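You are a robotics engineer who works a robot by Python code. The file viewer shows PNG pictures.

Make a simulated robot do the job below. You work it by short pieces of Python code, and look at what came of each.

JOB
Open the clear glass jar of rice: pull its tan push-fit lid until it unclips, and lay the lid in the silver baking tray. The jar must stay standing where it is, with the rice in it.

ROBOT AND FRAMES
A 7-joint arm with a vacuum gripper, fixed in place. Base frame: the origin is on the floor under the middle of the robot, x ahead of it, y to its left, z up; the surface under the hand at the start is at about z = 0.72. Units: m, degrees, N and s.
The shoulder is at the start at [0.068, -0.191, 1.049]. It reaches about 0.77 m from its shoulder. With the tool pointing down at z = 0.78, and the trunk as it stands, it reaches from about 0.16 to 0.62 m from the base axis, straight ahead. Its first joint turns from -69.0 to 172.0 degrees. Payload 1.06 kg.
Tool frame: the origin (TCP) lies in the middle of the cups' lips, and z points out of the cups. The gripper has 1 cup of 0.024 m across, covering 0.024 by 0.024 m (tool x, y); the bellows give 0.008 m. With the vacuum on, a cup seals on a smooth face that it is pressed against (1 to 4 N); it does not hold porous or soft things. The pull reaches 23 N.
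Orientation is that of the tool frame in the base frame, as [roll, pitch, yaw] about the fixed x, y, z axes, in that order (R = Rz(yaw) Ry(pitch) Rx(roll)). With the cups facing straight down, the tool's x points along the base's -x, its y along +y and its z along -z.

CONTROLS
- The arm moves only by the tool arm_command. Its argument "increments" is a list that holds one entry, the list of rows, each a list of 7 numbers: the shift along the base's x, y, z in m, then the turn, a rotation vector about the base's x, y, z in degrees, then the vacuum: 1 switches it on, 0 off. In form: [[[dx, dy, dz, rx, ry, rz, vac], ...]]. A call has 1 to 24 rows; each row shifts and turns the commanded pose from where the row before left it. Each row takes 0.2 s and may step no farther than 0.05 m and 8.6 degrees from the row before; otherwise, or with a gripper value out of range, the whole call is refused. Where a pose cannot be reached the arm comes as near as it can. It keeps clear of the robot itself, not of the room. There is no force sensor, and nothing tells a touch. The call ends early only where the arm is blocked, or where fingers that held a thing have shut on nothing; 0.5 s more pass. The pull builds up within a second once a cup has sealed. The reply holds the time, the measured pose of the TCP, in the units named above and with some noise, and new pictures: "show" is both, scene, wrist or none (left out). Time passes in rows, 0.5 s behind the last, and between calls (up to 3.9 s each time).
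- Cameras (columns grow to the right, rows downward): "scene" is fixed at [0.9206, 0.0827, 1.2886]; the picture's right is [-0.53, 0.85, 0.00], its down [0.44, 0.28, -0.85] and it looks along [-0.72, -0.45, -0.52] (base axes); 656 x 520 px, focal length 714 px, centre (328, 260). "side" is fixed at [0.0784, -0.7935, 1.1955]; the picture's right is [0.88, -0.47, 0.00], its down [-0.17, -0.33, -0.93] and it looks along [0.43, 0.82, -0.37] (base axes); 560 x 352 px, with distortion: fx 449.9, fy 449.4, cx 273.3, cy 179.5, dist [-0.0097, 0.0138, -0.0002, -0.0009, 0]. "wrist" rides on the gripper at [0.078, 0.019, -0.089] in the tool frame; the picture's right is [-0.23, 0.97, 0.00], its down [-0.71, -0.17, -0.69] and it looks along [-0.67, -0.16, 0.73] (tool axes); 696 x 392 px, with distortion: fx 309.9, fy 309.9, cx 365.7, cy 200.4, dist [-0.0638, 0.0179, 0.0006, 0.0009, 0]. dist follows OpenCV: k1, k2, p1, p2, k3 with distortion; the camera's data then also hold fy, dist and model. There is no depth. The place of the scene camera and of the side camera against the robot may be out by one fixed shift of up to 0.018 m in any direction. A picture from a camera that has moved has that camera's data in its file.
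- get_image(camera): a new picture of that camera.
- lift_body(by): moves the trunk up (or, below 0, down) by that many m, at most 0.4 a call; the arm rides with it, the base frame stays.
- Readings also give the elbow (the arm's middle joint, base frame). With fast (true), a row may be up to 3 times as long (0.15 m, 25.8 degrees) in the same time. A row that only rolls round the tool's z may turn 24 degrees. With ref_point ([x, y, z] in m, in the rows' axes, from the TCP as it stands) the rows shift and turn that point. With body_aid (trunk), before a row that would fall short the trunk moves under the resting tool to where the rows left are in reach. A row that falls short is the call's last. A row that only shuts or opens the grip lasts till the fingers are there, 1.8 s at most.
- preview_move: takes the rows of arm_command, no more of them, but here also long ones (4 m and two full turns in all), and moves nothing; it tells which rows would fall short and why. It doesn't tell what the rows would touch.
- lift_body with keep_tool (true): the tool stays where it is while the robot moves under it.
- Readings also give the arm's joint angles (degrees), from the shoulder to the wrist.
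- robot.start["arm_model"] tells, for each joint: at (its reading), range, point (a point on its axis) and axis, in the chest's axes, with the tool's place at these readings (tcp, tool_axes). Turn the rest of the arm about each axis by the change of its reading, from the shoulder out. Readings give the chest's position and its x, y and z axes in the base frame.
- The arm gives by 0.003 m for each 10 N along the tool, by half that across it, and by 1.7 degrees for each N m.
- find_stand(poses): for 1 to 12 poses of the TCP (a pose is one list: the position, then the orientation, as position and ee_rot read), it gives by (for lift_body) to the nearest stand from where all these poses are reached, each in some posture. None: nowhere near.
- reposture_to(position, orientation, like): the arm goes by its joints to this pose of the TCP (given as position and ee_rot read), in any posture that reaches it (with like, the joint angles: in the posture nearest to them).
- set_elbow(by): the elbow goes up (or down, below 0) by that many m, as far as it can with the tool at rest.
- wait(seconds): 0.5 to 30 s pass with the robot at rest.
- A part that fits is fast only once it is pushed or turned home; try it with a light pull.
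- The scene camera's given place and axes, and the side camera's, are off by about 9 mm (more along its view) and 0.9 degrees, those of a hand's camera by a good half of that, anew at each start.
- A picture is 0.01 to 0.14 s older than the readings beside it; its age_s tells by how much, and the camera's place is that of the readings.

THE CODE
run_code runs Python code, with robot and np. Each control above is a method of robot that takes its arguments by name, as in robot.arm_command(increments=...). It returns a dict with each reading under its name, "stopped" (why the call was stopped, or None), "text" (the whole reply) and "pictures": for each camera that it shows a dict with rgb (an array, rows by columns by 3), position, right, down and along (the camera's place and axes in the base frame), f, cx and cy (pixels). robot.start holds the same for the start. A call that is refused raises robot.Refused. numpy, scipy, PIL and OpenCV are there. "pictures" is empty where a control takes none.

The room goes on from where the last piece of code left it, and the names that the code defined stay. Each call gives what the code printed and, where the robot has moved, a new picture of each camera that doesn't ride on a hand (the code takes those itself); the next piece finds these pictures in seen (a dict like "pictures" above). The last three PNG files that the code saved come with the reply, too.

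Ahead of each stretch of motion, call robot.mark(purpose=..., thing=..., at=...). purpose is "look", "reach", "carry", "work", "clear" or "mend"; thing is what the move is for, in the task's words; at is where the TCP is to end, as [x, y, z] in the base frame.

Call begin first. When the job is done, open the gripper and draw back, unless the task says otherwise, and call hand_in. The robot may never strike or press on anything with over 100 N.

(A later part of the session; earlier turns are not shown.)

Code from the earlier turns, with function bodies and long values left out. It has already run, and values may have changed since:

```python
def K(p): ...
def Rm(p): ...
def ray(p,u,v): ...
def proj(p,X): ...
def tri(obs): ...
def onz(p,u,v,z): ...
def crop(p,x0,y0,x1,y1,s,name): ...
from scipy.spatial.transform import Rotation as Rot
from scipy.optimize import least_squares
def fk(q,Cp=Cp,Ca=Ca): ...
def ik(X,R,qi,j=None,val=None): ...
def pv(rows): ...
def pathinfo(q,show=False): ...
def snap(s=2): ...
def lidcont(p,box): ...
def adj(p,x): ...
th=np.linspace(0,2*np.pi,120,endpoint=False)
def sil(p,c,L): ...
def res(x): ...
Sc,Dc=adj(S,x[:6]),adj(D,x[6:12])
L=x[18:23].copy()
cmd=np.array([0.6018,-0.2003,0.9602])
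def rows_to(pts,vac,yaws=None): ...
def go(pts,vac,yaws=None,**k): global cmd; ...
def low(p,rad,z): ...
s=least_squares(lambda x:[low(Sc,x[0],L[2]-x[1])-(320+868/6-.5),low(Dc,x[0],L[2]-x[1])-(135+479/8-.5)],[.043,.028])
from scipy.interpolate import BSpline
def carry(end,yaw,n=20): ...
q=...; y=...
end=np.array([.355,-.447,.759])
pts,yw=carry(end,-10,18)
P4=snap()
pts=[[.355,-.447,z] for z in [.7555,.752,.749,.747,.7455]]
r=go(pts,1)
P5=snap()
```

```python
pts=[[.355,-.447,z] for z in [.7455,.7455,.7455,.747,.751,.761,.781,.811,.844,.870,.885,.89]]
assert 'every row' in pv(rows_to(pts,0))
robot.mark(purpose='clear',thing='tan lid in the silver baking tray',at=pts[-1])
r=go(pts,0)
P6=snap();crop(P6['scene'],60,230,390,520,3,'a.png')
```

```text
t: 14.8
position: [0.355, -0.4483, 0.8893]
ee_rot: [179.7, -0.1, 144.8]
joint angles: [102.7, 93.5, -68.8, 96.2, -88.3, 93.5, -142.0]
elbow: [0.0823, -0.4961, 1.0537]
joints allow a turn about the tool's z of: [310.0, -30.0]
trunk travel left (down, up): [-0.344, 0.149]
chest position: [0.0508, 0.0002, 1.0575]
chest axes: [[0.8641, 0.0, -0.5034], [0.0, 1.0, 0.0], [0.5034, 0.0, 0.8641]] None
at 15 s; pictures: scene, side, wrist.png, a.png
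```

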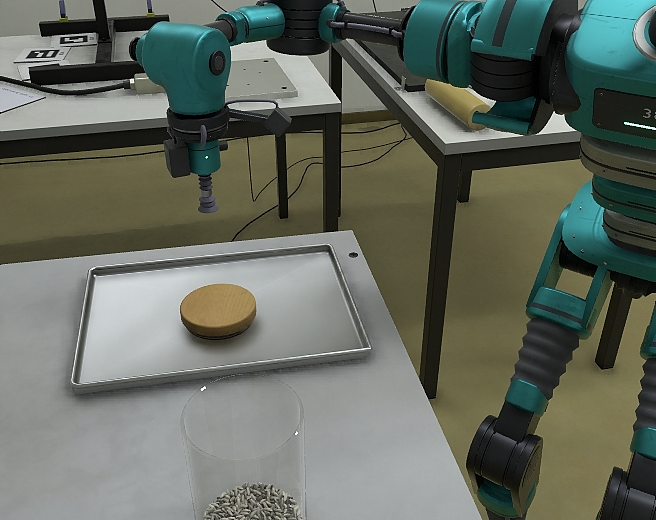

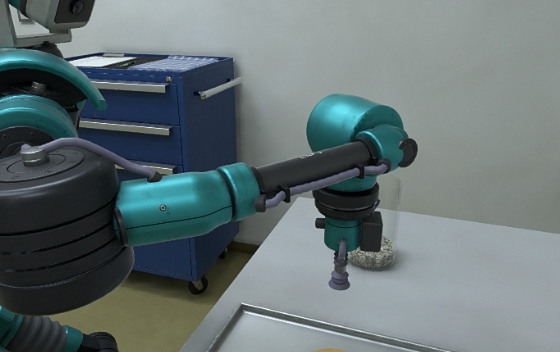

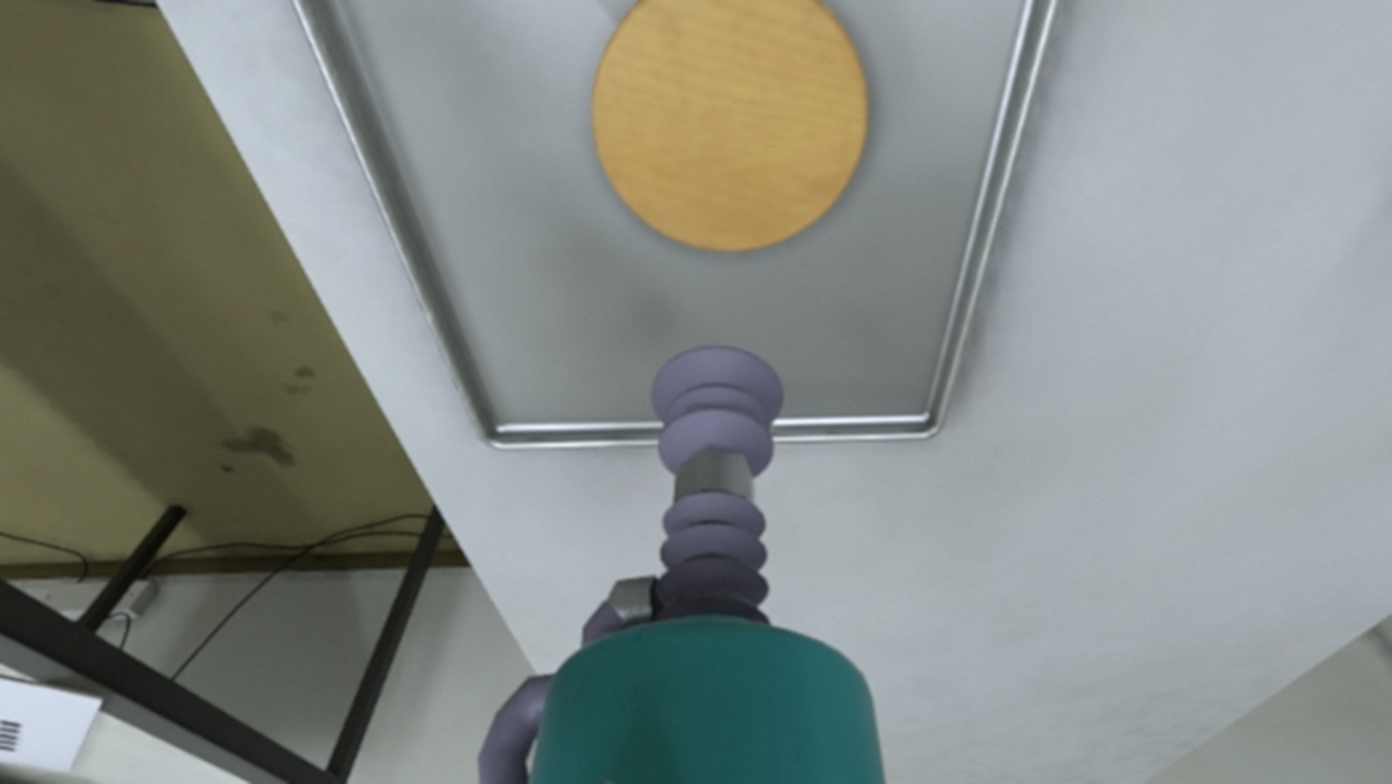

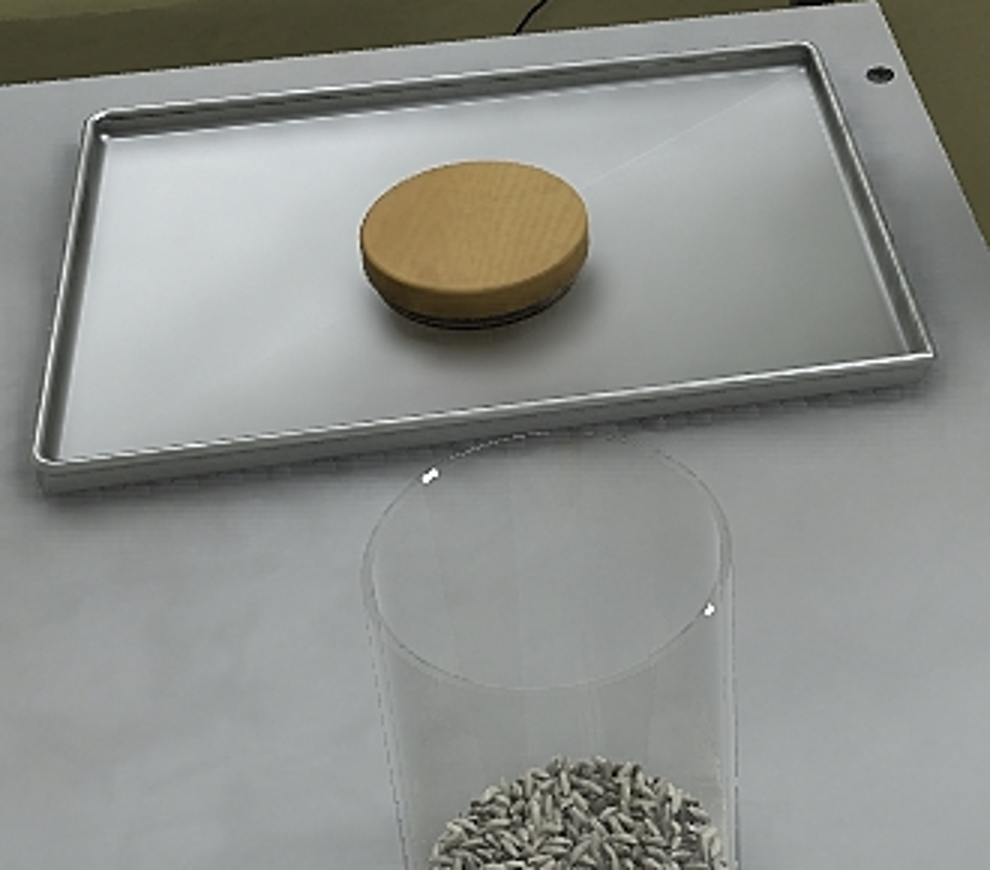

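Request:
hand_in()

```text
Handed in.
```

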